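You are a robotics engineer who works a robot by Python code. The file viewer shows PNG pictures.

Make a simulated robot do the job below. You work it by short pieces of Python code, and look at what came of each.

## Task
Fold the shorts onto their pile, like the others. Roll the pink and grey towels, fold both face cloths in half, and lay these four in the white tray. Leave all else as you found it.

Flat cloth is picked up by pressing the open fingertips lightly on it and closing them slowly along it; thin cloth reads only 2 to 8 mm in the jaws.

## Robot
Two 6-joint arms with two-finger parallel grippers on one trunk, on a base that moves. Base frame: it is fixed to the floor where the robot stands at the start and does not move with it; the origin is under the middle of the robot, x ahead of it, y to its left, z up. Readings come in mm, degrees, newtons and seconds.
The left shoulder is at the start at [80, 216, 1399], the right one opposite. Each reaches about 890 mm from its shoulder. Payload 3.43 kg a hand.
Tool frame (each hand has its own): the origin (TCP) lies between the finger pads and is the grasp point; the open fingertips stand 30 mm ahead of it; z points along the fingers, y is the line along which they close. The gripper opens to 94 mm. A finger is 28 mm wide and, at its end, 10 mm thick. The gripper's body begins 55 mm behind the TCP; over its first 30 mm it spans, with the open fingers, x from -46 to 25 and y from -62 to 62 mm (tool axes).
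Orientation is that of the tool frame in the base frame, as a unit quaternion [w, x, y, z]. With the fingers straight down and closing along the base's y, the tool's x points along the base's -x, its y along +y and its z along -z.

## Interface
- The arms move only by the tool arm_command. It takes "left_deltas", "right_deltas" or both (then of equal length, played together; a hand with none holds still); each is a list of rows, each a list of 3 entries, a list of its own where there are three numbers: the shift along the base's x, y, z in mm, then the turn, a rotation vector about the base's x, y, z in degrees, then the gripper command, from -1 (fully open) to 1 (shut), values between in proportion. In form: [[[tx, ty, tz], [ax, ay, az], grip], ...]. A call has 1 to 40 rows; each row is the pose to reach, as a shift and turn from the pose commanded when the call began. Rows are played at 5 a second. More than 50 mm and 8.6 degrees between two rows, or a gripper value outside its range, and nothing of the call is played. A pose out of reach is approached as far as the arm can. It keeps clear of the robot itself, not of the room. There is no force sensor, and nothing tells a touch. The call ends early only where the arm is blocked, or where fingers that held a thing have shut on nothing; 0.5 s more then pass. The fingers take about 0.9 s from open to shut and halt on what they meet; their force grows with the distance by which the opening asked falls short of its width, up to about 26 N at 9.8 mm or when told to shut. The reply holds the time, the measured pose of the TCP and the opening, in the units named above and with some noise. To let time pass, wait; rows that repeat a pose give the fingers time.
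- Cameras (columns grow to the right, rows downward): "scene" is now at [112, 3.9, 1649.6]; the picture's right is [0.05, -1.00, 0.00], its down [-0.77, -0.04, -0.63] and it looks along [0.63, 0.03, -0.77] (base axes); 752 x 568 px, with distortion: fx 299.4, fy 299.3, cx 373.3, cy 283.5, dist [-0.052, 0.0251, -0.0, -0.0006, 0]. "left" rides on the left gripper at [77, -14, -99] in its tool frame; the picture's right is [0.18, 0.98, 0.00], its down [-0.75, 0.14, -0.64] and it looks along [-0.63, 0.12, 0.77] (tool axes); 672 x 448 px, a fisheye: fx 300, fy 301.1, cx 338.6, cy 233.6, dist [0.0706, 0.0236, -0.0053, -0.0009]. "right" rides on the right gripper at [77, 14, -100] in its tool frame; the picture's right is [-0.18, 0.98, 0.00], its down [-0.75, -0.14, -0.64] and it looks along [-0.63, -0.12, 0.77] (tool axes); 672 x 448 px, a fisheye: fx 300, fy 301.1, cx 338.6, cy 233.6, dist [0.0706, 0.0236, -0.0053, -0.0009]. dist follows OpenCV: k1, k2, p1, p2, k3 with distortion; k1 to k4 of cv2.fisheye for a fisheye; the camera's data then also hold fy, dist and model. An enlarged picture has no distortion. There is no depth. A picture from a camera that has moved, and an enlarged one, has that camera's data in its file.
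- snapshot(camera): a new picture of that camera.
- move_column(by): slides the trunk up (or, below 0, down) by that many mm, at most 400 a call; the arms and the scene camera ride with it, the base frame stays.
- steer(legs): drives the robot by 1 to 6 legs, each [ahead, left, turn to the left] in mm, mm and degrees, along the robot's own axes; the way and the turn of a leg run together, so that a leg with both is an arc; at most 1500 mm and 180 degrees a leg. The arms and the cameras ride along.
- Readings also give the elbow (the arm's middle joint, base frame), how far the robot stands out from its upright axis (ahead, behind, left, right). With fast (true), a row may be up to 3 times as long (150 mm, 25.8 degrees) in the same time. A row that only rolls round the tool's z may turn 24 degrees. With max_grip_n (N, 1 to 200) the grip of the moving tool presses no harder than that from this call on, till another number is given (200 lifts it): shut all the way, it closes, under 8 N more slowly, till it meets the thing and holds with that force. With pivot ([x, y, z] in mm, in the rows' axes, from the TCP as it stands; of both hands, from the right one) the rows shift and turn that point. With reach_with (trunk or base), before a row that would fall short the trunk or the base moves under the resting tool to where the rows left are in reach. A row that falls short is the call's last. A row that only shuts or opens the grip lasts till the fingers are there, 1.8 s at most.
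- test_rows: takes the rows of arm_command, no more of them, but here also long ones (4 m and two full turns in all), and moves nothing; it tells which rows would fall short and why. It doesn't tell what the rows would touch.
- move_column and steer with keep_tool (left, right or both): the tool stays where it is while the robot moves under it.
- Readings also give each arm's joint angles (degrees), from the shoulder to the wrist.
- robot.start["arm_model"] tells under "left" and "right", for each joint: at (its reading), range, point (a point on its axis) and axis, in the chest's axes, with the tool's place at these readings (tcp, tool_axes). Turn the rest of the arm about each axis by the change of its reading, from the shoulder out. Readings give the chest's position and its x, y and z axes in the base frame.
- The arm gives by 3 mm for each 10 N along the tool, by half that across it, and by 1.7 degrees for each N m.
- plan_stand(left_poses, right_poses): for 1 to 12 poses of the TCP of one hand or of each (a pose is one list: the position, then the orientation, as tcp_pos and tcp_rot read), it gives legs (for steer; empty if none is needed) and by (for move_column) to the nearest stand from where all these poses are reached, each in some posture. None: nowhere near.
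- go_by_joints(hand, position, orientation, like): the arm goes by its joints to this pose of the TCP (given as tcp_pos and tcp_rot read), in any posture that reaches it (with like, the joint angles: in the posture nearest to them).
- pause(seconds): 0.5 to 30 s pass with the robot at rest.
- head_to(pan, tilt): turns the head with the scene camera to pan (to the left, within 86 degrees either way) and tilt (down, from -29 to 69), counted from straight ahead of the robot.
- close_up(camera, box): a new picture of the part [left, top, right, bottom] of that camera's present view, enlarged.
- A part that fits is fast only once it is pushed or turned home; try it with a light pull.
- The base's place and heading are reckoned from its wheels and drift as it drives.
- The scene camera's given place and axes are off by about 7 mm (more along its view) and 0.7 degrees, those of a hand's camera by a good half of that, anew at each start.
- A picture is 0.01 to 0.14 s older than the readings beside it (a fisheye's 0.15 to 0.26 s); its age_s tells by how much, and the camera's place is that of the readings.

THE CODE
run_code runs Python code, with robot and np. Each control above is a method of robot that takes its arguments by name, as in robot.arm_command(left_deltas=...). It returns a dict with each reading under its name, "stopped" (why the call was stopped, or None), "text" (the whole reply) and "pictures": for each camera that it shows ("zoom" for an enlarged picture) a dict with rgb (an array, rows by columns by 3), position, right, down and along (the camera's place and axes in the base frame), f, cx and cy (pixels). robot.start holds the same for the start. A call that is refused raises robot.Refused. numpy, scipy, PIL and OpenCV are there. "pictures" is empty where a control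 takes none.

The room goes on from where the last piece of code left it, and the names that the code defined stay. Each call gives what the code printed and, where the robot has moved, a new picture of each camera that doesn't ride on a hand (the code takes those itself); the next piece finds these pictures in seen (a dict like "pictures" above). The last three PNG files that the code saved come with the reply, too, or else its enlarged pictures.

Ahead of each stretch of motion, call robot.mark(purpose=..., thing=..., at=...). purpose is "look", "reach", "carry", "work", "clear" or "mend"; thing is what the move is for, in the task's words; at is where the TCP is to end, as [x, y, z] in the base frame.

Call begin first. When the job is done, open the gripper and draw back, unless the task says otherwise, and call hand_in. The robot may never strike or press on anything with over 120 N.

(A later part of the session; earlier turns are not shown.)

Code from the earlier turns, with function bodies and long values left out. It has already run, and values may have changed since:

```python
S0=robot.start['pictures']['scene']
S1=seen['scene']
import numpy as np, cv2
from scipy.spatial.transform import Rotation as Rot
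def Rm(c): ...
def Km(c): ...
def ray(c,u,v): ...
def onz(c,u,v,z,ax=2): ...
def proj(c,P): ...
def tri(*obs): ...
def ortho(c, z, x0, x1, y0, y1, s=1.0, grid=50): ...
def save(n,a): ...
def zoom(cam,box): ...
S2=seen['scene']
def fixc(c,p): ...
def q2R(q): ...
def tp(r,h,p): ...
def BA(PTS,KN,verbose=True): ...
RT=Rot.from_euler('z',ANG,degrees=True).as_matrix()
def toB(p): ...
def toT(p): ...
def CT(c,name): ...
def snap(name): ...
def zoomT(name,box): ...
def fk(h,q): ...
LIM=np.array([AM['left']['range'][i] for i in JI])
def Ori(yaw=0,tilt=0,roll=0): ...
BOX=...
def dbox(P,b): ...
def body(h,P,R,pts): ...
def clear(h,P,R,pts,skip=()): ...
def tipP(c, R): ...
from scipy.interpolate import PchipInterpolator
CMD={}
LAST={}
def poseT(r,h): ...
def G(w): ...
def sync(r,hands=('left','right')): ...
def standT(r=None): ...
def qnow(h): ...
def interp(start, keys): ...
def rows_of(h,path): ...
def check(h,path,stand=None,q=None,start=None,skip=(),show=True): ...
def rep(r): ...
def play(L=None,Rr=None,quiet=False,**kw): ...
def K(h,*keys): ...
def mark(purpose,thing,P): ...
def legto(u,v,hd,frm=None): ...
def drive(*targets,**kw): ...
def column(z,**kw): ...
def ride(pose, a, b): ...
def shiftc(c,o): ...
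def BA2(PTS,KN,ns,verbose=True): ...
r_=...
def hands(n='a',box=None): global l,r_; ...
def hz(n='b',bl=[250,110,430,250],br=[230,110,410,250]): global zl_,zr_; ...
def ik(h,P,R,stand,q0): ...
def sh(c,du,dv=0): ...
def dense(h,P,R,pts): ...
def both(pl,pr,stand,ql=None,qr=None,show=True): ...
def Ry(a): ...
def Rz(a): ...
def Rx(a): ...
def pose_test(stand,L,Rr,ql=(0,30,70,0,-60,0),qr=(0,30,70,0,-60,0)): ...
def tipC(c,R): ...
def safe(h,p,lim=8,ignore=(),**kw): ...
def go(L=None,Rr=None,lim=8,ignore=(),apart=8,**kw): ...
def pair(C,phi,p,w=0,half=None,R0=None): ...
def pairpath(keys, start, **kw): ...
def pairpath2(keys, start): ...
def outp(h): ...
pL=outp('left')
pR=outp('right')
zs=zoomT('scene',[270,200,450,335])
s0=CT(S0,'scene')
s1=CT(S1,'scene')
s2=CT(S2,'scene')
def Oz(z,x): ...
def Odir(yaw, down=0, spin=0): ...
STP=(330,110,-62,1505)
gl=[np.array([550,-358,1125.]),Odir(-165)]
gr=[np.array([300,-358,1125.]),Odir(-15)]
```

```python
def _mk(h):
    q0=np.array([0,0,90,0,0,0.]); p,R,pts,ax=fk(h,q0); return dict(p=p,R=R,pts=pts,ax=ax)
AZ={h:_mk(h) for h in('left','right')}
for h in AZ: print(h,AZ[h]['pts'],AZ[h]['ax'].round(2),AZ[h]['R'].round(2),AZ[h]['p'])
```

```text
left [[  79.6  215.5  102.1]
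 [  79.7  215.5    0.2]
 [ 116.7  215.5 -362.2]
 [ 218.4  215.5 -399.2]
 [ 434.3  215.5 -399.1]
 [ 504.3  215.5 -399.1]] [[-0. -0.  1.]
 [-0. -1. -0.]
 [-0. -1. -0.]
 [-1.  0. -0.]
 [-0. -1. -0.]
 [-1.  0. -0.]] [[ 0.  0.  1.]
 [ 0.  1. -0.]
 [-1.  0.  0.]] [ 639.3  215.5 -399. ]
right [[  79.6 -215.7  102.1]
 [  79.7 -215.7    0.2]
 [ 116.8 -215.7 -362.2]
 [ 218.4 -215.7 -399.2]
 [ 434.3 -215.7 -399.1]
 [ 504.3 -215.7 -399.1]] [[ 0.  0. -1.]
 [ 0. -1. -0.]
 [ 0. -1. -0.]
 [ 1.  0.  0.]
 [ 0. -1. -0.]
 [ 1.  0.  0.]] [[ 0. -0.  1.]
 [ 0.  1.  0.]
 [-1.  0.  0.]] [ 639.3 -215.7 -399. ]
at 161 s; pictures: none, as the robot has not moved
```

```python
def ik(h,P,R,stand,q0):
    sg=1 if h=='left' else -1
    Rc=Rz(stand[2]); o=np.array([stand[0],stand[1],stand[3]]); Pc=Rc.T@(np.array(P,float)-o); Rr=Rc.T@R
    W=Pc-205*Rr[:,2]-np.array([79.65,215.6*sg,0.2]); yaw=np.degrees(np.arctan2(W[1],W[0])); r=np.hypot(W[0],W[1])
    if abs(yaw)>135: yaw-=180*np.sign(yaw); r=-r
    a,b=np.hypot(37,362.4),np.hypot(317.6,37); d=np.hypot(r,W[2]); dd=np.clip(d,abs(a-b)+1,a+b-0.05)
    el=np.arctan2(W[2],r); up=el-np.arccos((a*a+dd*dd-b*b)/(2*a*dd)); fo=el+np.arccos((b*b+dd*dd-a*a)/(2*b*dd))
    q2=np.degrees(up)+90-np.degrees(np.arctan2(37,362.4)); al=np.degrees(fo)+np.degrees(np.arctan2(37,317.6)); q4=al+90-q2
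    M=(Rz(yaw)@Ry(-al)).T@Rr@np.array([[0,0,1],[0,1,0],[-1,0,0.]]).T   # = Rx(-sg*q5) Ry(-q6) Rx(-sg*q7)
    c=np.clip(M[0,0],-1,1); best=None
    for s in (1,-1):
        bb=s*np.arccos(c)
        if abs(np.sin(bb))<1e-4: aa=np.radians(-sg*q0[3]); cc=np.arctan2(M[2,1],M[1,1])-aa
        else: aa=np.arctan2(s*M[1,0],-s*M[2,0]); cc=np.arctan2(s*M[0,1],s*M[0,2])
        w=np.array([-sg*np.degrees(aa),-np.degrees(bb),-sg*np.degrees(cc)])
        for k in (0,2): w[k]+=360*np.round((q0[3+k]-w[k])/360)
        cost=np.abs(w-np.array(q0[3:],float)).sum()
        if best is None or cost<best[0]: best=(cost,w)
    q=np.r_[sg*yaw,q2,q4,best[1]]; qc=np.clip(q,LIM[:,0]+1,LIM[:,1]-1)
    e=abs(d-dd)+4*np.abs(q-qc).sum()
    pts=fk(h,qc)[2]
    return q,e,pts@Rc.T+o
for h in('left','right'): print(ik(h,*poseT(LAST,h),standT(),qnow(h))[:2],qnow(h))
BOX['wall']=([-2000,-700,0],[2000,-460,2500]); BOX['rail1']=([-400,-465,1305],[638,-364,1332]); BOX['rail2']=([-400,-465,650],[640,-355,982]); BOX.pop('towels')
gl=[np.array([545,-365,1125.]),Odir(-168)]; gr=[np.array([300,-365,1125.]),Odir(-12)]
for STP in ((330,110,-62,1505),(350,110,-70,1505),(350,100,-75,1450)):
    q=pose_test(STP,gl,gr,(0,30,70,-90,-90,90),(0,30,70,-90,-90,90))
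```

```text
(array([  4.7,  -7.9, 122.6, -19. , -37.5, 102.7]), np.float64(0.0)) [4.4, -7.8, 122.5, -19.3, -37.5, 103.0]
(array([-24.8,  -2.8, 116. ,  12.6, -33.4, -94.2]), np.float64(0.0)) [-24.6, -3.0, 116.2, 12.6, -33.6, -94.2]
  left [  -6.   25.   59.   89. -100.   84.] 0.0 [(46, 'body', 'wall'), (77, 'cam', 'rail1')]
  right [  45.  -13.  106. -270.  -95.   93.] 427.0 [(46, 'body', 'wall'), (73, 'cam', 'rail1')]
  arms apart (176, 0)
  left [  1.  18.  71.  90. -99.  88.] 0.0 [(46, 'body', 'wall'), (77, 'cam', 'rail1')]
  right [  35.  -10.  104. -270.  -93.   94.] 427.3 [(46, 'body', 'wall'), (73, 'cam', 'rail1')]
  arms apart (176, 0)
  left [   8.   13.   88. -268. -100.  100.] 420.4 [(46, 'body', 'wall'), (77, 'cam', 'rail1')]
  right [  27.   -9.  113. -270.  -90.  104.] 427.8 [(46, 'body', 'wall'), (73, 'cam', 'rail1')]
  arms apart (176, 0)
at 161 s; pictures: none, as the robot has not moved
```

```python
def fkT(h,q,stand=None):
    stand=stand or standT(); p,R,_,_=fk(h,q); Rc=Rz(stand[2]); return Rc@p+[stand[0],stand[1],stand[3]],Rc@R
def jpath(h,qs,ns,w,q0=None,stand=None,start=None):
    # rows along a joint-space path through the postures qs
    stand=stand or standT(); start=start or CMD[h]
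    q0=ik(h,start[0],start[1],stand,qnow(h) if q0 is None else q0)[0]
    ts=np.cumsum([0]+list(ns)); Q=PchipInterpolator(ts,np.array([q0]+list(qs)))(np.arange(1,ts[-1]+1)); W=np.linspace(start[2],w,ts[-1]+1)[1:]
    return [[*fkT(h,q,stand),wi] for q,wi in zip(Q,W)]
def sweep(poses,stands,qs,n=8):
    for a,b in zip(stands[:-1],stands[1:]):
        worst={}
        for f in np.linspace(0,1,n):
            s=tuple(np.array(a)+(np.array(b)-np.array(a))*f)
            for h in poses:
                P,R=ride(poses[h],stands[0],s)[:2]; _,e,pts=ik(h,P,R,s,qs[h])
                for d,x,y in clear(h,P,R,pts):
                    if d<worst.get((h,x,y),(1e9,))[0]: worst[(h,x,y)]=(d,round(f,2))
        print(' sweep',sorted([(v,k) for k,v in worst.items()])[:4])
STP=(350,95,-70,1505); s_now=standT()
tl=[np.array([620,-235,1165.]),Odir(-160),40]; tr=[np.array([340,-235,1165.]),Odir(-22),40]
qL,qR=pose_test(STP,tl,tr,(0,30,70,90,-90,90),(0,30,70,90,-90,90))
pL=jpath('left',[qL],[24],34); pR=jpath('right',[qR],[24],34)
check('left',pL);check('right',pR);both(pL,pR,s_now)
sweep({'left':pL[-1],'right':pR[-1]},[s_now,(352,100,-15,1505),STP],{'left':qL,'right':qR})
```

```text
left [  22.   -1.  102.   94. -112.  102.] 0.0 [(156, 'body', 'rail1'), (162, 'fore', 'shelf')]
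  right [ 33. -41. 130.  90. -81.  89.] 0.0 [(142, 'cam', 'rail1'), (160, 'body', 'rail2')]
  arms apart (212, 0)
left 24 rows step 18 5.8 short [] 
  q end [  22.   -1.  102.   94. -112.  102.] min [   6.   -7.  102.  -14. -112.  102.] max [ 22.  -1. 122.  94. -41. 103.] dq 5.0 
  near []
right 24 rows step 23 11.3 short [] 
  q end [ 33. -41. 130.  90. -81.  89.] min [-23. -41. 116.  16. -81. -87.] max [ 33.  -4. 130.  90. -35.  89.] dq 8.0 
  near []
  arms apart (142, 0)
 sweep [((145, np.float64(1.0)), ('left', 'fore', 'shelf')), ((157, np.float64(0.71)), ('left', 'body', 'shelf')), ((163, np.float64(1.0)), ('right', 'fore', 'rail1')), ((165, np.float64(1.0)), ('left', 'fore', 'pile'))]
 sweep [((96, np.float64(0.43)), ('left', 'fore', 'shelf')), ((103, np.float64(0.43)), ('left', 'fore', 'tray')), ((123, np.float64(0.57)), ('right', 'cam', 'rail1')), ((155, np.float64(0.14)), ('right', 'fore', 'rail1'))]
at 161 s; pictures: none, as the robot has not moved
```

```python
STP=(350,108,-70,1505)
tl=[np.array([625,-245,1165.]),Odir(-156),40]; tr=[np.array([285,-252,1165.]),Odir(-24),40]
qL,qR=pose_test(STP,tl,tr,(0,30,70,90,-90,90),(0,30,70,90,-90,90))
pL=jpath('left',[qL],[22],34); pR=jpath('right',[qR],[33],34)
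sweep({'left':pL[-1],'right':pR[-1]},[s_now,(352,110,-15,1505),STP],{'left':qL,'right':qR})
mark('reach','pink towel',[300,-365,1125]); r=go(pL,pR)
if not r['stopped']:
    drive((352,110,-15),STP[:3])
    robot.head_to(pan=-14,tilt=44)
    hands()
```

```text
left [  21.   -0.  101.   93. -107.  101.] 0.0 [(156, 'body', 'rail1'), (162, 'fore', 'shelf')]
  right [ 51. -34. 127.  90. -97.  93.] 0.0 [(129, 'cam', 'rail1'), (153, 'body', 'rail2')]
  arms apart (229, 0)
 sweep [((131, np.float64(1.0)), ('right', 'cam', 'rail1')), ((137, np.float64(1.0)), ('left', 'fore', 'shelf')), ((139, np.float64(0.86)), ('left', 'body', 'shelf')), ((143, np.float64(0.86)), ('right', 'fore', 'rail1'))]
 sweep [((91, np.float64(0.43)), ('left', 'fore', 'shelf')), ((91, np.float64(0.43)), ('right', 'cam', 'rail1')), ((98, np.float64(0.43)), ('left', 'fore', 'tray')), ((144, np.float64(0.71)), ('right', 'body', 'rail2'))]
left 22 rows step 19 6.2 short [] 
  q end [  21.   -0.  101.   93. -107.  101.] min [   6.   -7.  101.  -14. -107.  101.] max [ 21.  -0. 121.  93. -41. 103.] dq 5.0 
  near []
right 33 rows step 20 8.5 short [] 
  q end [ 51. -34. 127.  90. -97.  93.] min [-23. -34. 116.  15. -97. -88.] max [ 51.  -4. 127.  90. -35.  93.] dq 6.0 
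  near []
  arms apart (140, 0)
right hand would fall short: row 22, 23, 24, 25, 26, 27, 28, 29, 30, 31, 32, 33 (row 22: the arm would meet the robot's body; short by 12.0 mm and 351.0 degrees; the last pose is in reach with the trunk moved by -600.0 mm; with reach_with the robot looks for a place from which the rows are in reach)
NOT PLAYED
Traceback (most recent call last):
  File "code84", line 7, in <module>
    mark('reach','pink towel',[300,-365,1125]); r=go(pL,pR)
                                                  ~~^^^^^^^
  File "code59", line 20, in go
    if not ok: print('NOT PLAYED'); raise SystemExit
                                    ^^^^^^^^^^^^^^^^
SystemExit
at 161 s; pictures: scene
```

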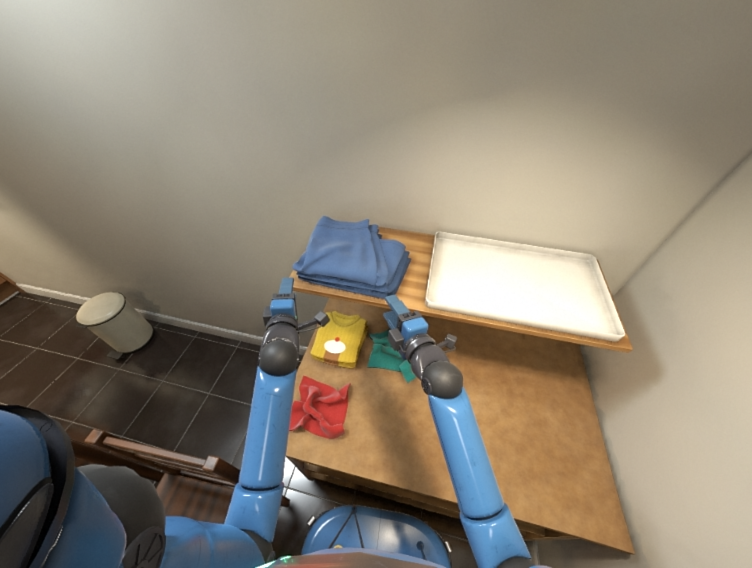

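```python
qR=np.array([2,-16,120,90,-82,100.]); qL=np.array([27,-1,103,92,-108,101.])
pL=jpath('left',[qL],[22],34); pR=jpath('right',[qR],[29],34)
sweep({'left':pL[-1],'right':pR[-1]},[s_now,(352,112,-15,1505),STP],{'left':qL,'right':qR})
print(ride(pR[-1],s_now,STP)[0],ride(pL[-1],s_now,STP)[0])
r=go(pL,pR)
if not r['stopped']:
    drive((352,112,-15),STP[:3])
    robot.head_to(pan=-12,tilt=44)
    hands()
```

```text
sweep [((139, np.float64(1.0)), ('left', 'body', 'shelf')), ((157, np.float64(1.0)), ('left', 'body', 'tray')), ((163, np.float64(1.0)), ('right', 'fore', 'rail1')), ((169, np.float64(0.71)), ('left', 'body', 'pile'))]
 sweep [((74, np.float64(1.0)), ('right', 'cam', 'rail1')), ((89, np.float64(0.57)), ('left', 'fore', 'shelf')), ((95, np.float64(0.57)), ('left', 'fore', 'tray')), ((95, np.float64(0.57)), ('right', 'fore', 'rail1'))]
[ 454.3 -244.7 1194.4] [ 655.9 -230.5 1165.5]
left 22 rows step 19 6.1 short [] 
  q end [  27.   -1.  103.   92. -108.  101.] min [   6.   -7.  103.  -14. -108.  101.] max [ 27.  -1. 122.  92. -41. 103.] dq 5.0 
  near []
right 29 rows step 10 9.3 short [] 
  q end [  2. -16. 120.  90. -82. 100.] min [-24. -16. 116.  15. -82. -87.] max [  2.  -3. 120.  90. -35. 100.] dq 7.0 
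  near []
  arms apart (103, 19)
right hand would fall short: row 21, 22, 23, 24, 25, 26, 27, 28, 29 (row 21: joint 6 at its end (1 is at the shoulder); short by 3.0 mm and 140.0 degrees; another posture of the arm reaches the last pose; with reach_with the robot looks for a place from which the rows are in reach)
NOT PLAYED
Traceback (most recent call last):
  File "code85", line 6, in <module>
    r=go(pL,pR)
  File "code59", line 20, in go
    if not ok: print('NOT PLAYED'); raise SystemExit
                                    ^^^^^^^^^^^^^^^^
SystemExit
at 161 s; pictures: scene
```

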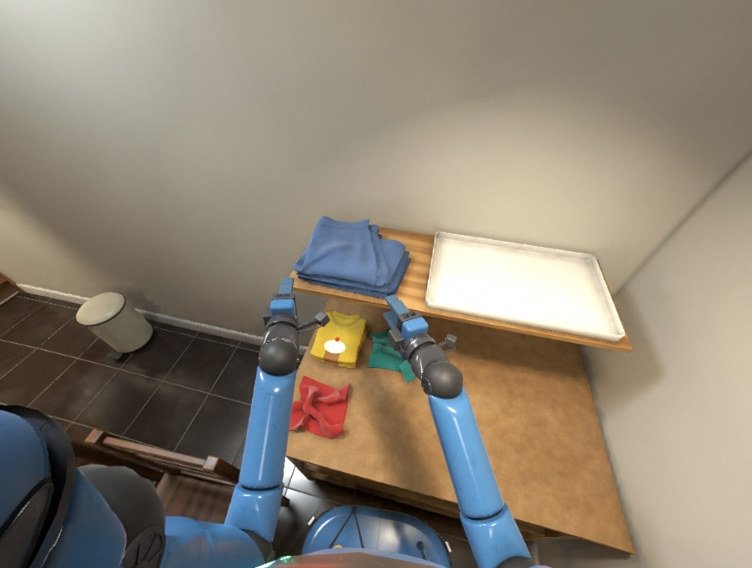

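```python
def rows_of(h,path):
    P0,R0,_=CMD[h]; out=[]; prev=np.zeros(3)
    for P,R,w in path:
        rv=np.degrees(Rot.from_matrix(R@R0.T).as_rotvec()); n=np.linalg.norm(rv)
        if n>1e-6:
            alt=rv-360*rv/n
            if np.linalg.norm(alt-prev)<np.linalg.norm(rv-prev): rv=alt
        prev=rv
        out.append([(RT@(P-P0)).round(2).tolist(),(RT@rv).round(3).tolist(),round(G(w),4)])
    return out
qR=np.array([10,-18,120,90,-82,100.]); qL=np.array([24,-1,103,92,-108,101.])
pL=jpath('left',[qL],[22],34); pR=jpath('right',[qR],[35],34)
sweep({'left':pL[-1],'right':pR[-1]},[s_now,(352,112,-15,1505),STP],{'left':qL,'right':qR})
r=go(pL,pR)
if not r['stopped']:
    drive((352,112,-15),STP[:3])
    robot.head_to(pan=-12,tilt=44)
    hands()
```

```text
sweep [((142, np.float64(1.0)), ('left', 'body', 'shelf')), ((146, np.float64(1.0)), ('right', 'fore', 'rail1')), ((157, np.float64(1.0)), ('left', 'body', 'tray')), ((170, np.float64(0.71)), ('left', 'body', 'pile'))]
 sweep [((60, np.float64(0.86)), ('right', 'cam', 'rail1')), ((94, np.float64(0.43)), ('left', 'fore', 'shelf')), ((100, np.float64(0.43)), ('left', 'fore', 'tray')), ((110, np.float64(0.29)), ('right', 'fore', 'rail1'))]
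left 22 rows step 19 6.1 short [] 
  q end [  24.   -1.  103.   92. -108.  101.] min [   6.   -7.  103.  -14. -108.  101.] max [ 24.  -1. 122.  92. -41. 103.] dq 5.0 
  near []
right 35 rows step 9 7.7 short [] 
  q end [ 10. -18. 120.  90. -82. 100.] min [-24. -18. 116.  14. -82. -89.] max [ 10.  -3. 120.  90. -35. 100.] dq 6.0 
  near []
  arms apart (116, 18)
left [ 796.1  392.4 1166.1] err [ 0.3 -1.4  0.9] rot 0.3 w 34.4 q [  23.   -1.  103.   92. -108.  101.]
right [ 772.5  173.8 1184.3] err [ 0.  -1.4 -0.2] rot 0.2 w 34.4 q [ 11. -18. 120.  90. -82. 100.]
stand [ 389.3  209.3    4.3 1504.7] t 168.6 stopped None
left [ 644.8 -229.3 1166.1] err [0. 0. 0.] rot 0.0 w 34.4 q [  23.   -1.  103.   92. -108.  101.]
right [ 428.5 -270.8 1184.3] err [0. 0. 0.] rot 0.0 w 34.4 q [ 11. -18. 120.  90. -82. 100.]
stand [ 350.4  106.1  -68.6 1504.7] t 172.3 stopped None
at 174 s; pictures: scene, a.png
```

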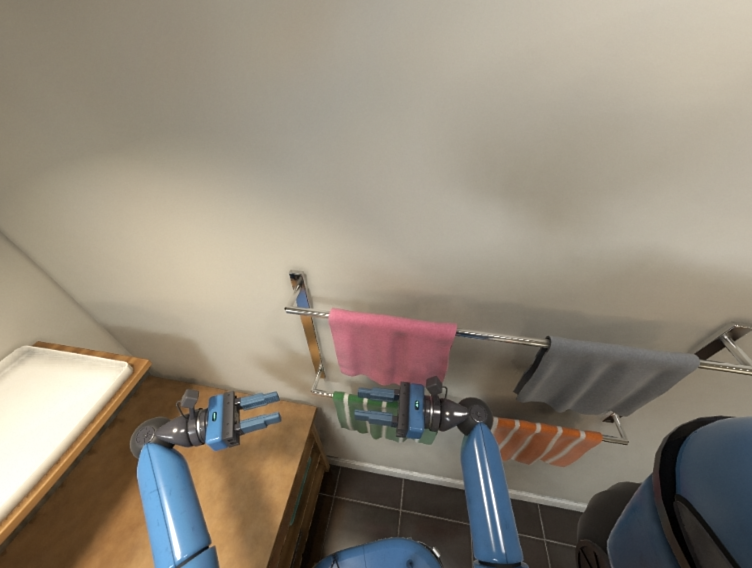

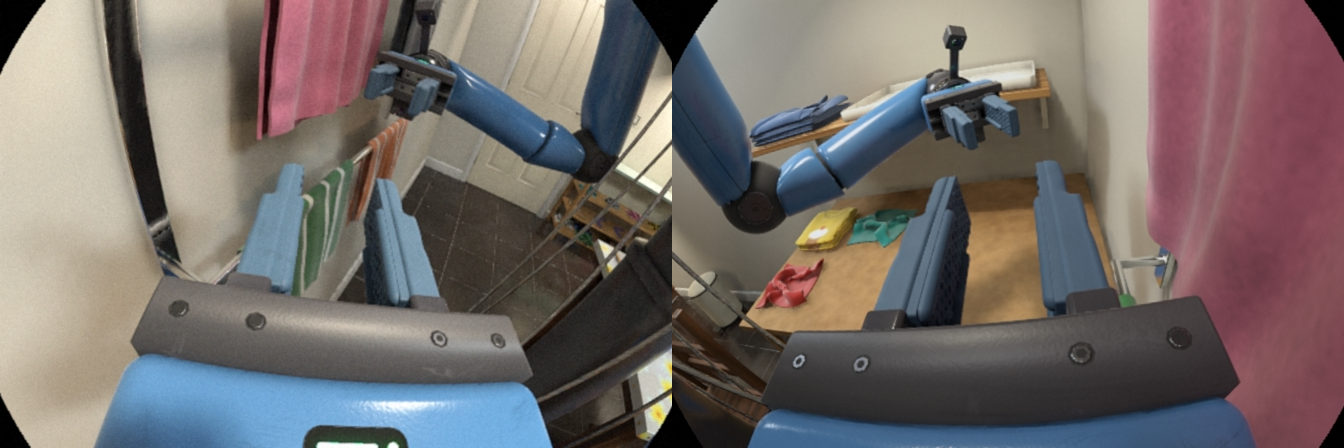

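```python
zl12=zoomT('left',[210,0,400,170]); save('a',zl12)
zs12=zoomT('scene',[270,280,490,445]); save('b',zs12)
zs13=zoomT('scene',[490,300,752,490]); save('c',zs13)
s12=snap('scene')
```

```text
at 174 s; pictures: a.png, b.png, c.png
```

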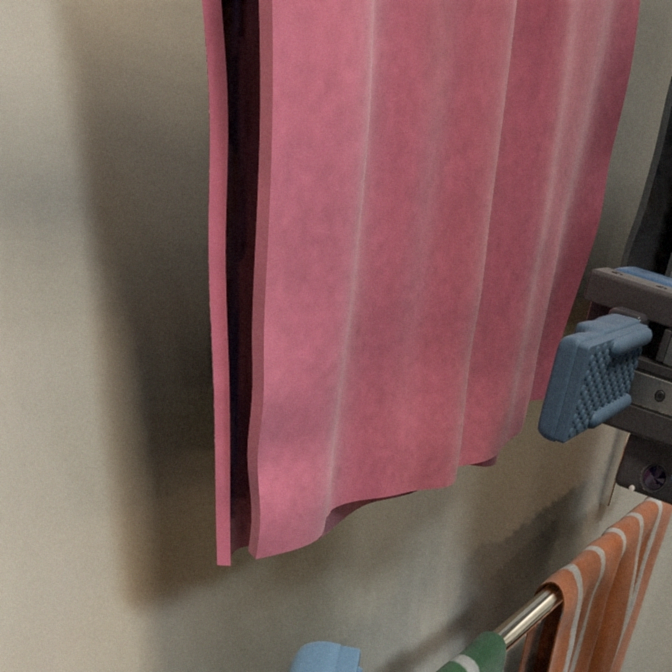

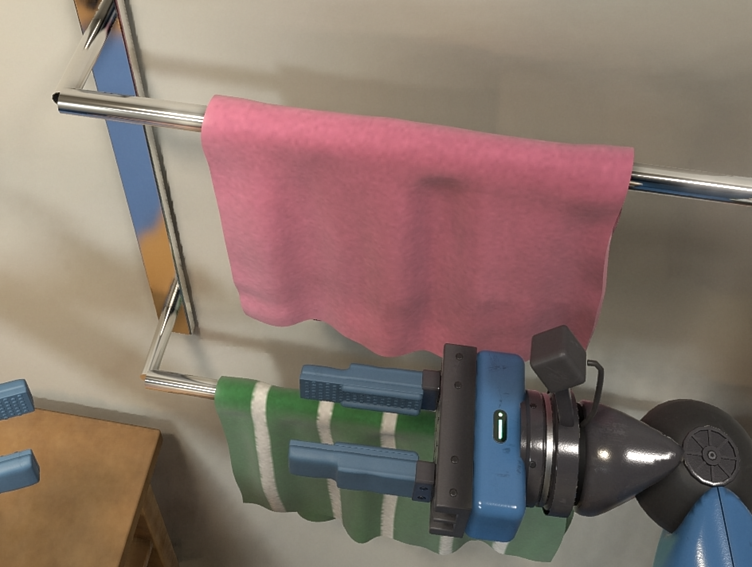

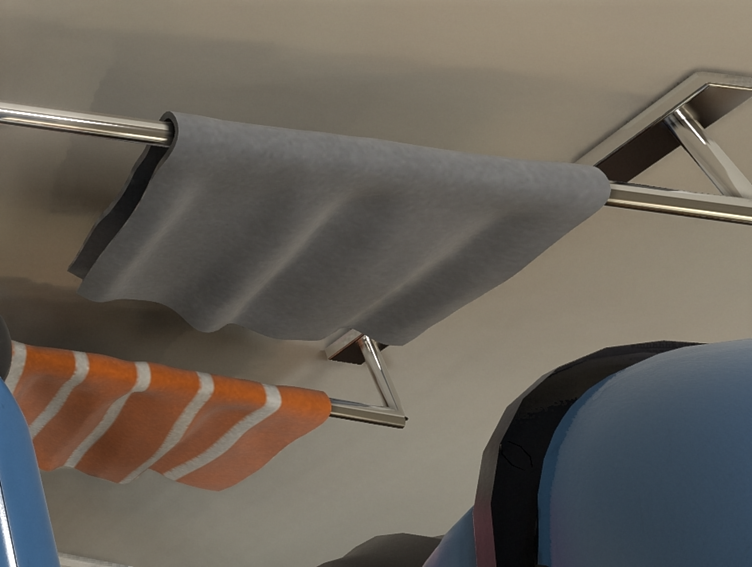

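```python
print('front L corner',tri((zl12,256,557),(zs12,243,313)))
print('table FR',onz(zs12,161,431,740))
for v in (-365,-375,-385): print(v,'rail end',onz(zs12,57,100,v,1),'pinkL',onz(zs12,202,122,v,1),'pinkR',onz(zs12,630,178,v,1),'grey',onz(zs13,170,133,v,1),onz(zs13,610,195,v,1))
print('low rail end',tri((zs12,146,380),(r_,1115-672,262)))
print('shelf FR',onz(s12,150,362,1116))
```

```text
front L corner (array([ 521. , -361. , 1128.4]), [0.1, 0.1])
table FR [ 654.3 -424.4  740. ]
-365 rail end [ 618.  -365.  1333.1] pinkL [ 530.8 -365.  1331.3] pinkR [ 290.6 -365.  1334. ] grey [ 128.1 -365.  1338.3] [-116.6 -365.  1336.8]
-375 rail end [ 624.7 -375.  1320.6] pinkL [ 535.  -375.  1318.7] pinkR [ 288.  -375.  1321.4] grey [ 120.8 -375.  1325.9] [-130.8 -375.  1324.3]
-385 rail end [ 631.3 -385.  1308. ] pinkL [ 539.2 -385.  1306.1] pinkR [ 285.4 -385.  1308.9] grey [ 113.6 -385.  1313.5] [-145.  -385.  1311.9]
low rail end (array([ 616.4, -367.7,  981.4]), [0.5, 0.5])
shelf FR [1008.2 -307.9 1116. ]
at 174 s; pictures: none, as the robot has not moved
```

```python
BOX['grey']=([-135,-400,1105],[125,-352,1340])
oL=Odir(-160); oR=Odir(-28)
pL=K('left',(12,tipC((558,-354,1152),oL),oL,30))
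pR=K('right',(6,[285,-262,1165],Odir(-10),32),(6,tipC((255,-342,1152),oR),oR,30))
mark('reach','pink towel',pR[-1][0]); go(pL,pR)
hands(); hz('b',[240,0,440,230],[230,0,430,230])
zs14=zoomT('scene',[300,290,490,420]); save('c',zs14)
```

```text
left 12 rows step 11 0.6 short [] 
  q end [  6.  12.  83.  91. -97.  96.] min [   6.   -0.   83.   91. -107.   96.] max [ 22.  12. 102.  92. -97. 101.] dq 2.0 
  near []
right 12 rows step 31 3.0 short [] 
  q end [ 57. -21. 117.  91. -97.  97.] min [  18.  -25.  117.   91. -109.   97.] max [ 58. -21. 122.  93. -87.  99.] dq 7.0 
  near [((9, 11), ('body', 'grey'))]
  arms apart (175, 0)
right hand would fall short: row 2, 3, 4, 5, 6, 7, 8, 9, 10, 11, 12 (row 2: the arm would meet the robot's body; short by 7.0 mm and 1.0 degrees; the last pose is in reach with the trunk moved by -200.0 mm; with reach_with the robot looks for a place from which the rows are in reach)
NOT PLAYED
Traceback (most recent call last):
  File "code89", line 6, in <module>
    mark('reach','pink towel',pR[-1][0]); go(pL,pR)
                                          ~~^^^^^^^
  File "code59", line 20, in go
    if not ok: print('NOT PLAYED'); raise SystemExit
                                    ^^^^^^^^^^^^^^^^
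SystemExit
at 174 s; pictures: scene
```

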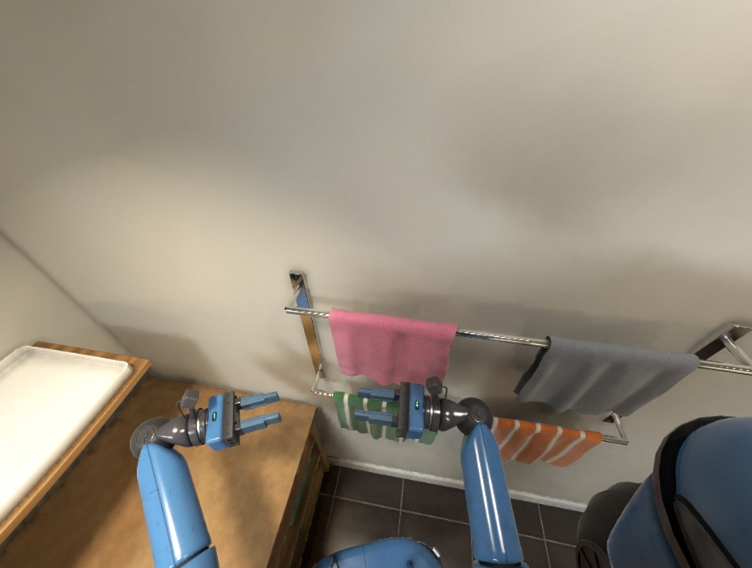

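```python
STP=(358,130,-85,1505)
pose_test(STP,(tipC((558,-354,1152),oL),oL),(tipC((255,-342,1152),oR),oR),qnow('left'),qnow('right'))
sweep(CMD,[standT(),STP],{h:qnow(h) for h in CMD})
drive(STP[:3])
pL=K('left',(4,CMD['left'][0]+[35,-15,-5],None,32),(6,tipC((562,-352,1152),oL),oL,30))
pR=K('right',(5,[250,-272,1165],Odir(-20),32),(5,tipC((255,-340,1152),oR),oR,30))
go(pL,pR)
hands(); hz('b',[240,0,440,230],[230,0,430,230])
zs14=zoomT('scene',[230,280,420,410]); save('c',zs14)
```

```text
left [  25.    6.   91.   91. -100.   97.] 0.0 [(77, 'body', 'wall'), (80, 'cam', 'rail1')]
  right [ 26. -12. 110.  89. -83.  98.] 0.0 [(9, 'body', 'grey'), (75, 'cam', 'rail1')]
  arms apart (261, 0)
 sweep [((59, np.float64(0.0)), ('right', 'cam', 'rail1')), ((66, np.float64(0.29)), ('right', 'fore', 'grey')), ((86, np.float64(1.0)), ('left', 'cam', 'rail1')), ((134, np.float64(1.0)), ('left', 'body', 'wall'))]
left [ 545.9 -275.3 1165.8] err [0. 0. 0.] rot 0.0 w 34.4 q [  24.   -1.  103.   92. -108.  101.]
right [ 326.8 -253.8 1184.2] err [0. 0. 0.] rot 0.0 w 34.4 q [ 11. -18. 120.  90. -82. 100.]
stand [ 358.5  129.5  -84.8 1504.7] t 175.0 stopped None
left 10 rows step 12 1.6 short [] 
  q end [  25.    6.   91.   91. -101.   97.] min [  25.    0.   91.   91. -111.   97.] max [  27.    6.  101.   92. -101.  101.] dq 2.0 
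  near []
right 10 rows step 21 1.6 short [] 
  q end [ 27. -12. 110.  89. -84.  98.] min [ 16. -19. 110.  89. -92.  98.] max [ 28. -12. 120.  91. -84. 100.] dq 4.0 
  near [((11, 9), ('body', 'grey'))]
  arms apart (183, 0)
left [ 590.  -340.9 1152.2] err [-0.2  0.8  0.2] rot 0.2 w 31.6 q [  26.    6.   91.   91. -100.   98.]
right [ 227.4 -325.3 1152.6] err [-1.1  0.7  0.6] rot 0.1 w 31.6 q [ 27. -12. 110.  89. -84.  98.]
stand [ 358.4  130.1  -84.8 1504.7] t 178.0 stopped None
at 178 s; pictures: scene, a.png, b.png, c.png
```

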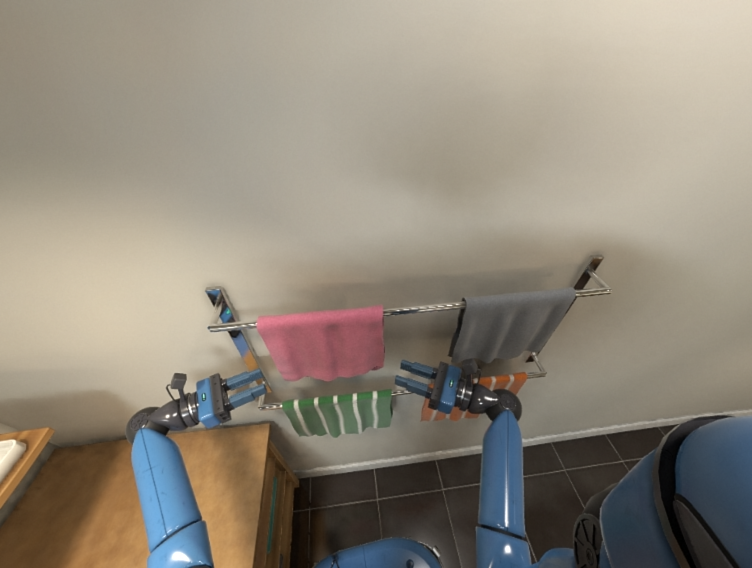

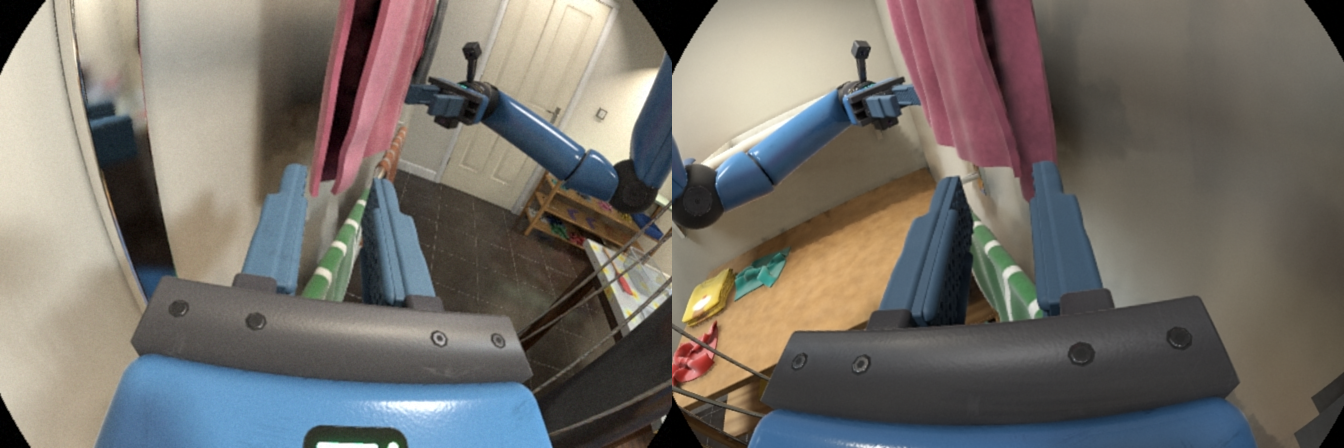

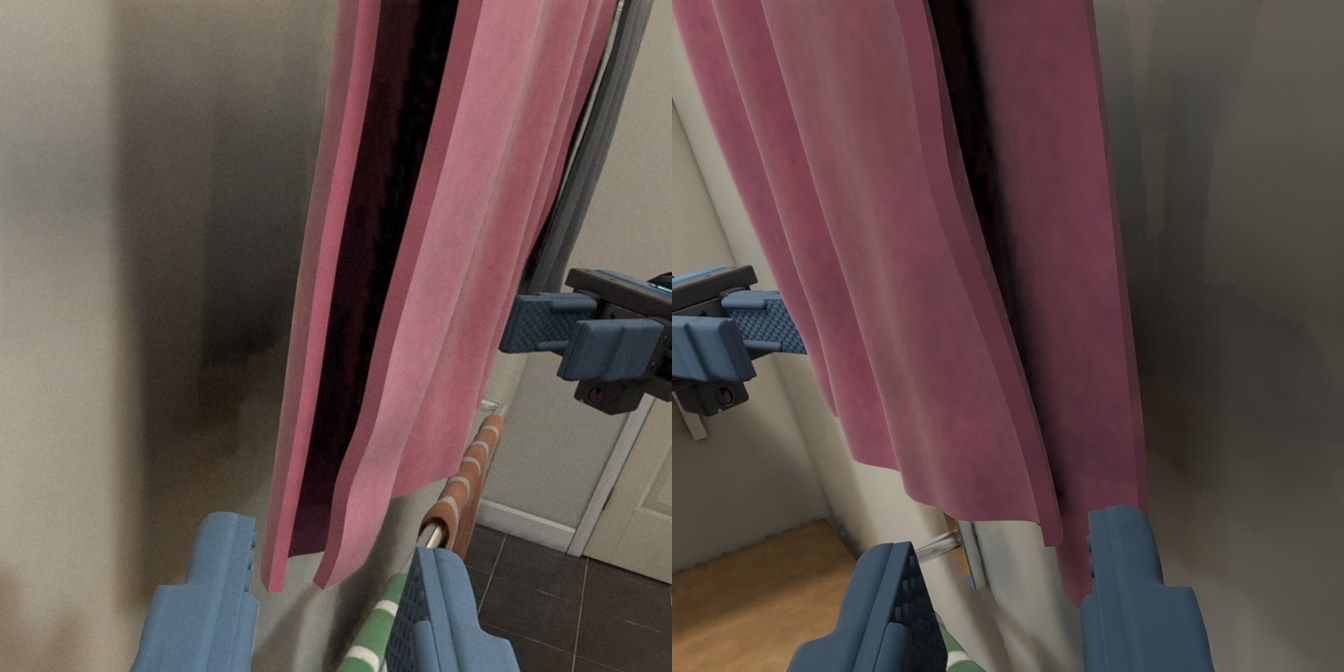

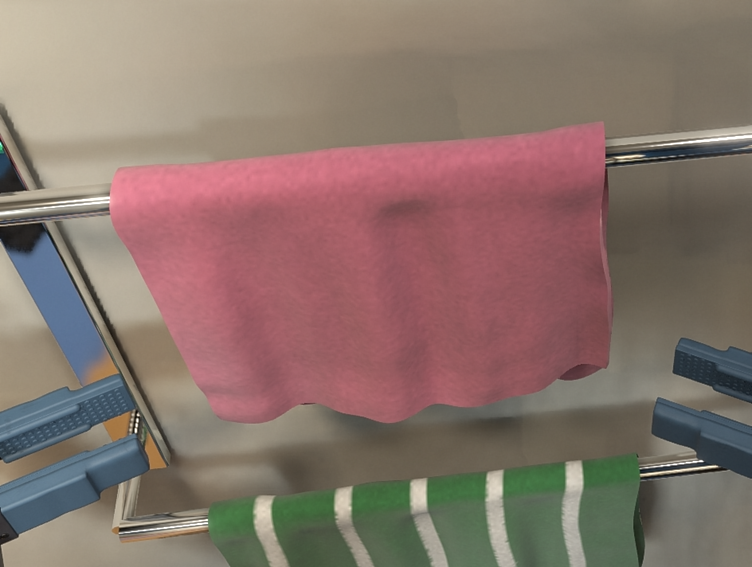

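```python
a=tri((zl_,322,588),(zs14,215,413)); b=tri((zr_,382,545),(zs14,606,366)); print(a,b)
print('L back corner',tri((zl_,275,590),(sh(zl12,0),223,565)),'L front',tri((zl_,322,588),(zl12,253,557)))
def prof(c,pts,u0,u1,z0=1128,z1=1320):
    out=[]
    for p in pts:
        P=onz(c,*p,u0,0)
        for _ in range(3): P=onz(c,*p,u0+(u1-u0)*(P[2]-z0)/(z1-z0),0)
        out.append(P.round().tolist())
    return out
print('L front back-face',prof(zl_,[(313,580),(328,540),(338,480),(372,360),(410,200),(455,10)],a[0][0],535))
print('L back front-face',prof(zl_,[(283,590),(292,540),(300,480),(322,360),(348,200),(376,10)],a[0][0]+2,535))
print('R front back-face',prof(zr_,[(389,540),(380,470),(350,360),(300,200),(258,10)],b[0][0],288))
print('R back front-face',prof(zr_,[(462,500),(455,360),(438,200),(415,10)],b[0][0]-5,288))
```

```text
(array([ 523.5, -363.3, 1129.7]), [1.0, 1.0]) (array([ 287.4, -364.7, 1137.1]), [0.0, 0.0])
L back corner (array([ 515.9, -378.4, 1117.8]), [0.0, 0.0]) L front (array([ 519.4, -363.4, 1126.7]), [0.3, 0.3])
L front back-face [[524.0, -365.0, 1131.0], [524.0, -363.0, 1144.0], [526.0, -364.0, 1162.0], [527.0, -361.0, 1191.0], [529.0, -360.0, 1221.0], [531.0, -359.0, 1248.0]]
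L back front-face [[525.0, -373.0, 1125.0], [526.0, -372.0, 1142.0], [527.0, -373.0, 1159.0], [528.0, -372.0, 1189.0], [530.0, -372.0, 1219.0], [531.0, -372.0, 1246.0]]
R front back-face [[287.0, -367.0, 1138.0], [287.0, -368.0, 1156.0], [288.0, -365.0, 1181.0], [288.0, -361.0, 1211.0], [288.0, -360.0, 1237.0]]
R back front-face [[283.0, -386.0, 1143.0], [284.0, -389.0, 1175.0], [285.0, -388.0, 1205.0], [285.0, -388.0, 1233.0]]
at 178 s; pictures: none, as the robot has not moved
```

```python
def rear(h,c,R,w): return np.array(c,float)-R@np.array([0,(-w/2 if h=='left' else w/2),30])
W=26
kl=[(4,rear('left',(536,-366,1146),Odir(-163),W),Odir(-163),W),(3,rear('left',(514,-365,1146),Odir(-165),W),Odir(-165),W),(4,rear('left',(482,-358,1146),Odir(-168),W),Odir(-168),W)]
kr=[(4,rear('right',(276,-368,1151),Odir(-28),W),Odir(-28),W),(3,rear('right',(297,-371,1151),Odir(-24),W),Odir(-24),W),(4,rear('right',(329,-366,1151),Odir(-17),W),Odir(-17),W)]
pL=K('left',*kl); pR=K('right',*kr)
mark('reach','pink towel',pR[-1][0]); go(pL,pR,lim=3)
hands(); hz('b',[240,30,440,260],[230,30,430,260])
zs14=zoomT('scene',[230,280,420,410]); save('c',zs14)
```

```text
left 11 rows step 8 0.8 short [] 
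  q end [ 14.   5.  91.  91. -97.  96.] min [  14.    5.   90.   91. -100.   96.] max [ 24.   6.  91.  91. -97.  97.] dq 1.0 
  near []
right 11 rows step 9 1.8 short [] 
  q end [ 13.  -6. 104.  89. -81.  99.] min [ 13. -12. 104.  88. -82.  98.] max [ 25.  -6. 110.  89. -78.  99.] dq 2.0 
  near [((9, 0), ('body', 'grey')), ((17, 10), ('wrist', 'grey'))]
  arms apart (136, 10)
left [ 507.8 -337.4 1146.4] err [-0.8  1.6  0.4] rot 0.2 w 25.4 q [ 14.   5.  92.  91. -97.  97.]
right [ 303.  -343.2 1151.2] err [-1.1  1.6  0.2] rot 0.2 w 25.4 q [ 13.  -6. 105.  89. -81.  99.]
stand [ 358.3  130.2  -84.8 1504.7] t 180.6 stopped None
at 183 s; pictures: scene, a.png, b.png, c.png
```

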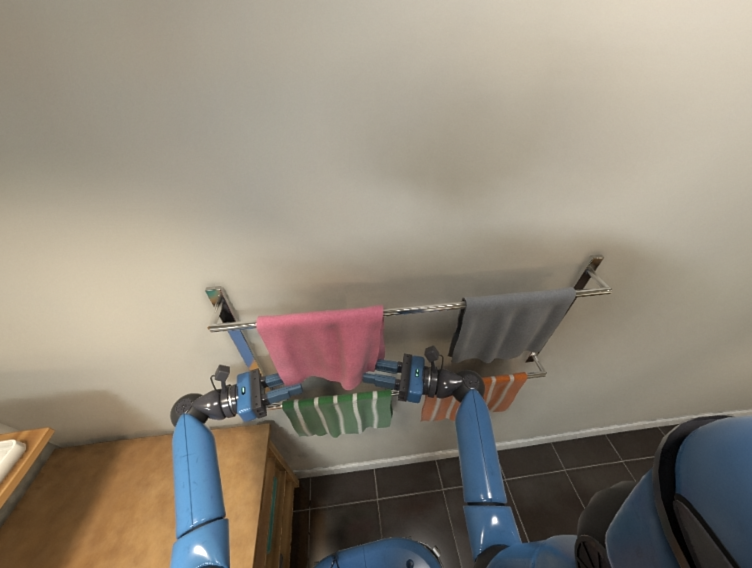

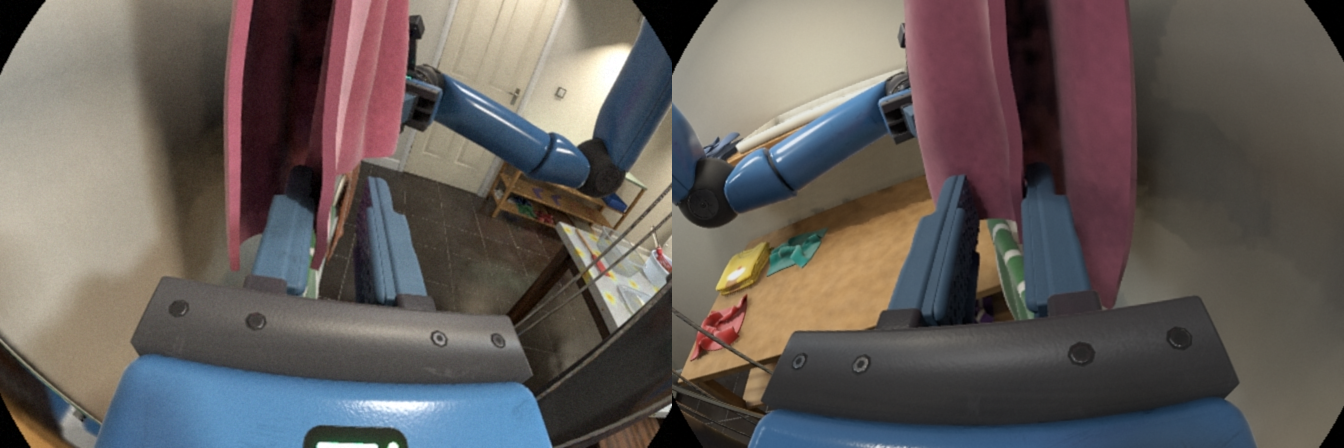

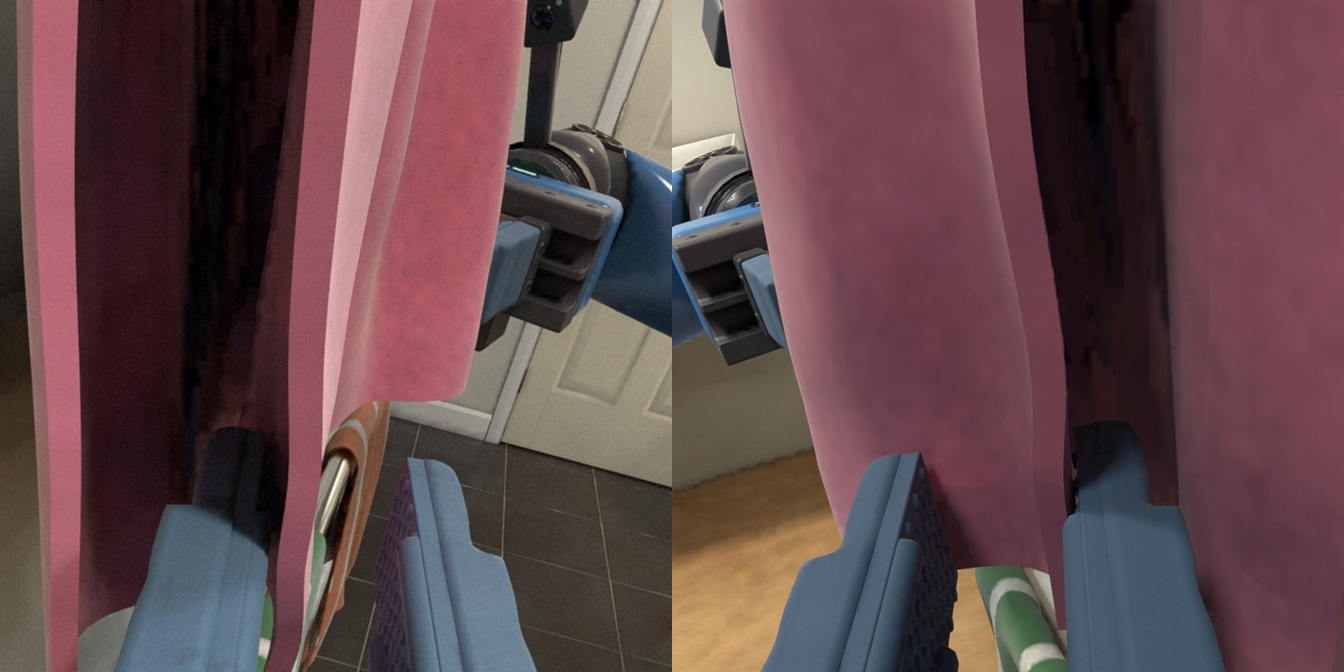

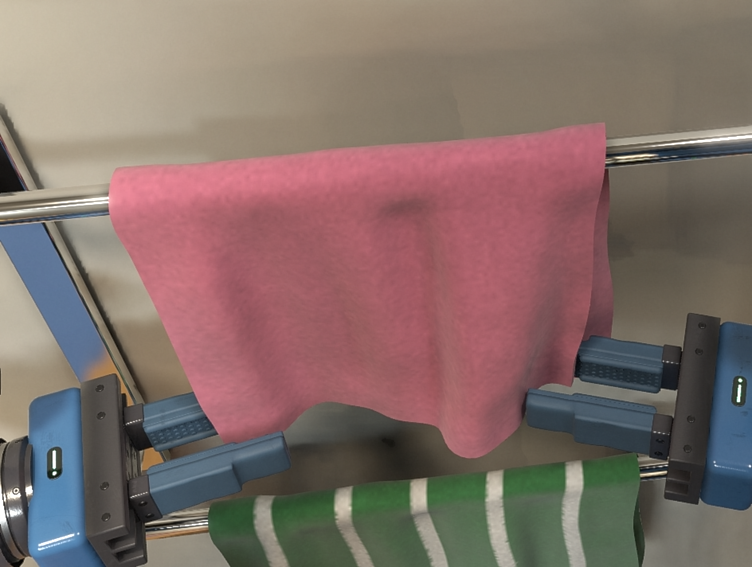

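```python
kl=[(3,rear('left',(474,-368,1146),Odir(-170),W),Odir(-170),W),(2,None,None,0),(1,None,None,0)]
kr=[(3,rear('right',(341,-374,1151),Odir(-16),W),Odir(-16),W),(2,None,None,0),(1,None,None,0)]
pL=K('left',*kl); pR=K('right',*kr)
mark('reach','pink towel',pR[-1][0]); go(pL,pR,lim=3)
hands(); 
zs14=zoomT('scene',[230,280,420,410]); save('c',zs14)
```

```text
left 6 rows step 7 0.7 short [] 
  q end [ 13.   8.  88.  91. -98.  96.] min [ 13.   6.  88.  91. -98.  96.] max [ 13.   8.  90.  91. -97.  96.] dq 1.0 
  near []
right 6 rows step 7 0.3 short [] 
  q end [ 11.  -4. 103.  88. -80.  99.] min [ 11.  -5. 103.  88. -80.  99.] max [ 12.  -4. 104.  88. -80.  99.] dq 1.0 
  near [((9, 2), ('fore', 'grey')), ((14, 0), ('wrist', 'grey'))]
  arms apart (117, 5)
left [ 500.9 -349.1 1146.9] err [-0.4  0.9  0.9] rot 0.2 w 7.4 q [ 13.   7.  89.  91. -98.  96.]
right [ 314.7 -351.8 1151.9] err [-1.   1.4  0.9] rot 0.1 w 3.7 q [ 11.  -4. 103.  89. -80.  99.]
stand [ 358.3  130.4  -84.8 1504.7] t 190.2 stopped None
at 190 s; pictures: scene, a.png, c.png
```

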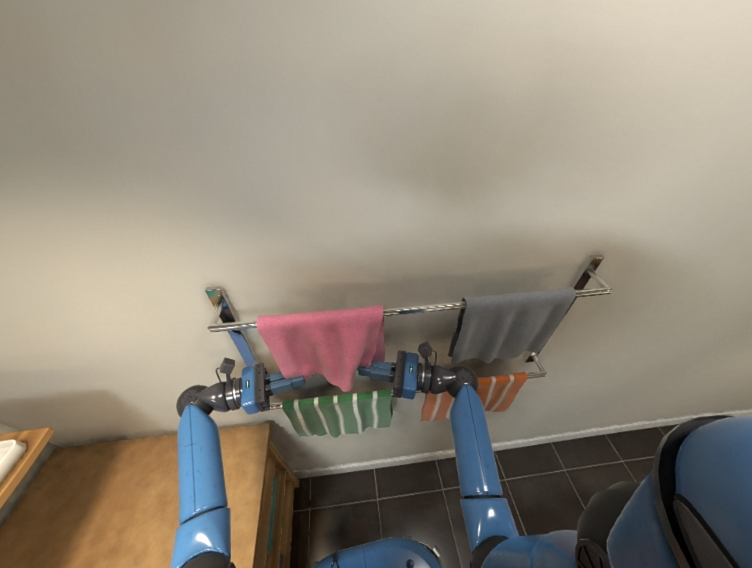

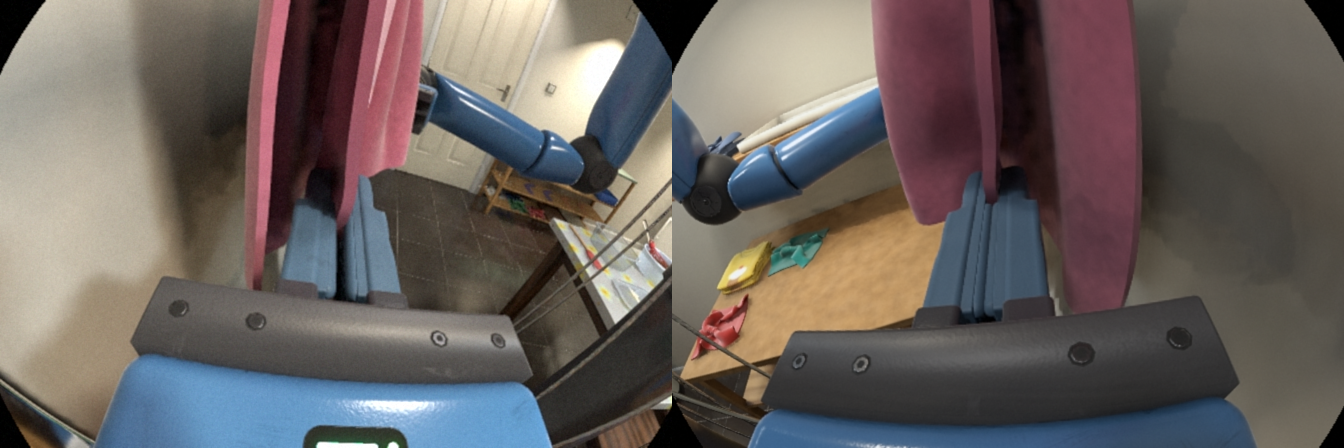

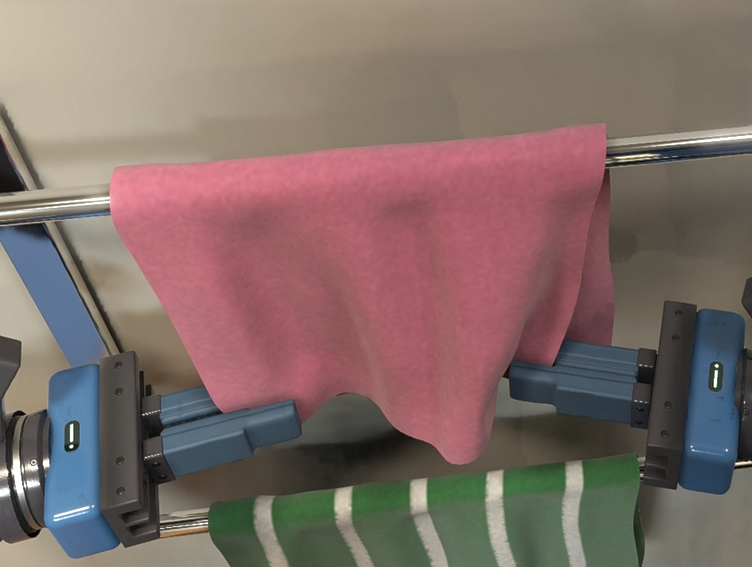

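```python
def wpair(x,w=0):
    C=np.array(x[:3],float); be,a,ga,de,s=x[3:8]; d=Rz(be)@np.array([a,0,0])
    RL=Odir(be-180+ga,de,s); RR=Odir(be-ga,de,-s)
    return [tipC(C+d,RL),RL,w],[tipC(C-d,RR),RR,w]
def wpath(start,keys,w=0):
    ts=np.cumsum([0]+[k[0] for k in keys]); V=np.array([list(start)]+[list(k[1]) for k in keys],float)
    X=PchipInterpolator(ts,V)(np.arange(1,ts[-1]+1)); o=[wpair(x,w) for x in X]
    return [a for a,b in o],[b for a,b in o]
tl=CMD['left'][0]+CMD['left'][1]@[0,0,30]; tr=CMD['right'][0]+CMD['right'][1]@[0,0,30]; print(tl,tr)
X0=[*((tl+tr)/2),0,64,13,0,0]
X1=[404,-325,1160,1,87,6,0,8]
X2=[398,-262,1240,3,88,4,0,75]
X3=[390,-228,1350,4,88,4,0,160]
X4=[385,-200,1490,5,88,4,0,262]
pL,pR=wpath(X0,[(4,X1),(9,X2),(12,X3),(14,X4)])
check('left',pL);check('right',pR);both(pL,pR,standT())
print(robot.test_rows(left_deltas=rows_of('left',pL),right_deltas=rows_of('right',pR))['text'])
```

```text
[ 471.7 -355.2 1146. ] [ 344.6 -361.5 1151. ]
left 39 rows step 13 8.9 short [(35, 4), (36, 6), (37, 9), (38, 11)] 
  q end [ 24.  22. 149. 110. -93. -91.] min [  14.   -2.   91.   91. -106.  -91.] max [ 24.  22. 149. 110. -93.  96.] dq 7.0 
  near []
right 39 rows step 13 8.9 short [(34, 3), (35, 5), (36, 7), (37, 9), (38, 10)] 
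  q end [ 25.  22. 149. 111. -93. -91.] min [  13.   -6.  100.   90. -103.  -91.] max [ 25.  22. 149. 111. -87.  97.] dq 7.0 
  near [((-3, 1), ('wrist', 'grey')), ((-3, 2), ('fore', 'grey')), ((34, 10), ('body', 'grey')), ((42, 12), ('body', 'rail1'))]
  arms apart (133, 0)
left hand would fall short: row 37, 38, 39 (row 37: joint 3 at its end (1 is at the shoulder); short by 12.0 mm and 7.0 degrees; the last pose is in reach with the trunk moved by -100.0 mm; with reach_with the robot looks for a place from which the rows are in reach)
right hand would fall short: row 36, 37, 38, 39 (row 36: joint 3 at its end (1 is at the shoulder); short by 6.0 mm and 4.0 degrees; the last pose is in reach with the trunk moved by -100.0 mm; with reach_with the robot looks for a place from which the rows are in reach)
at 190 s; pictures: scene
```

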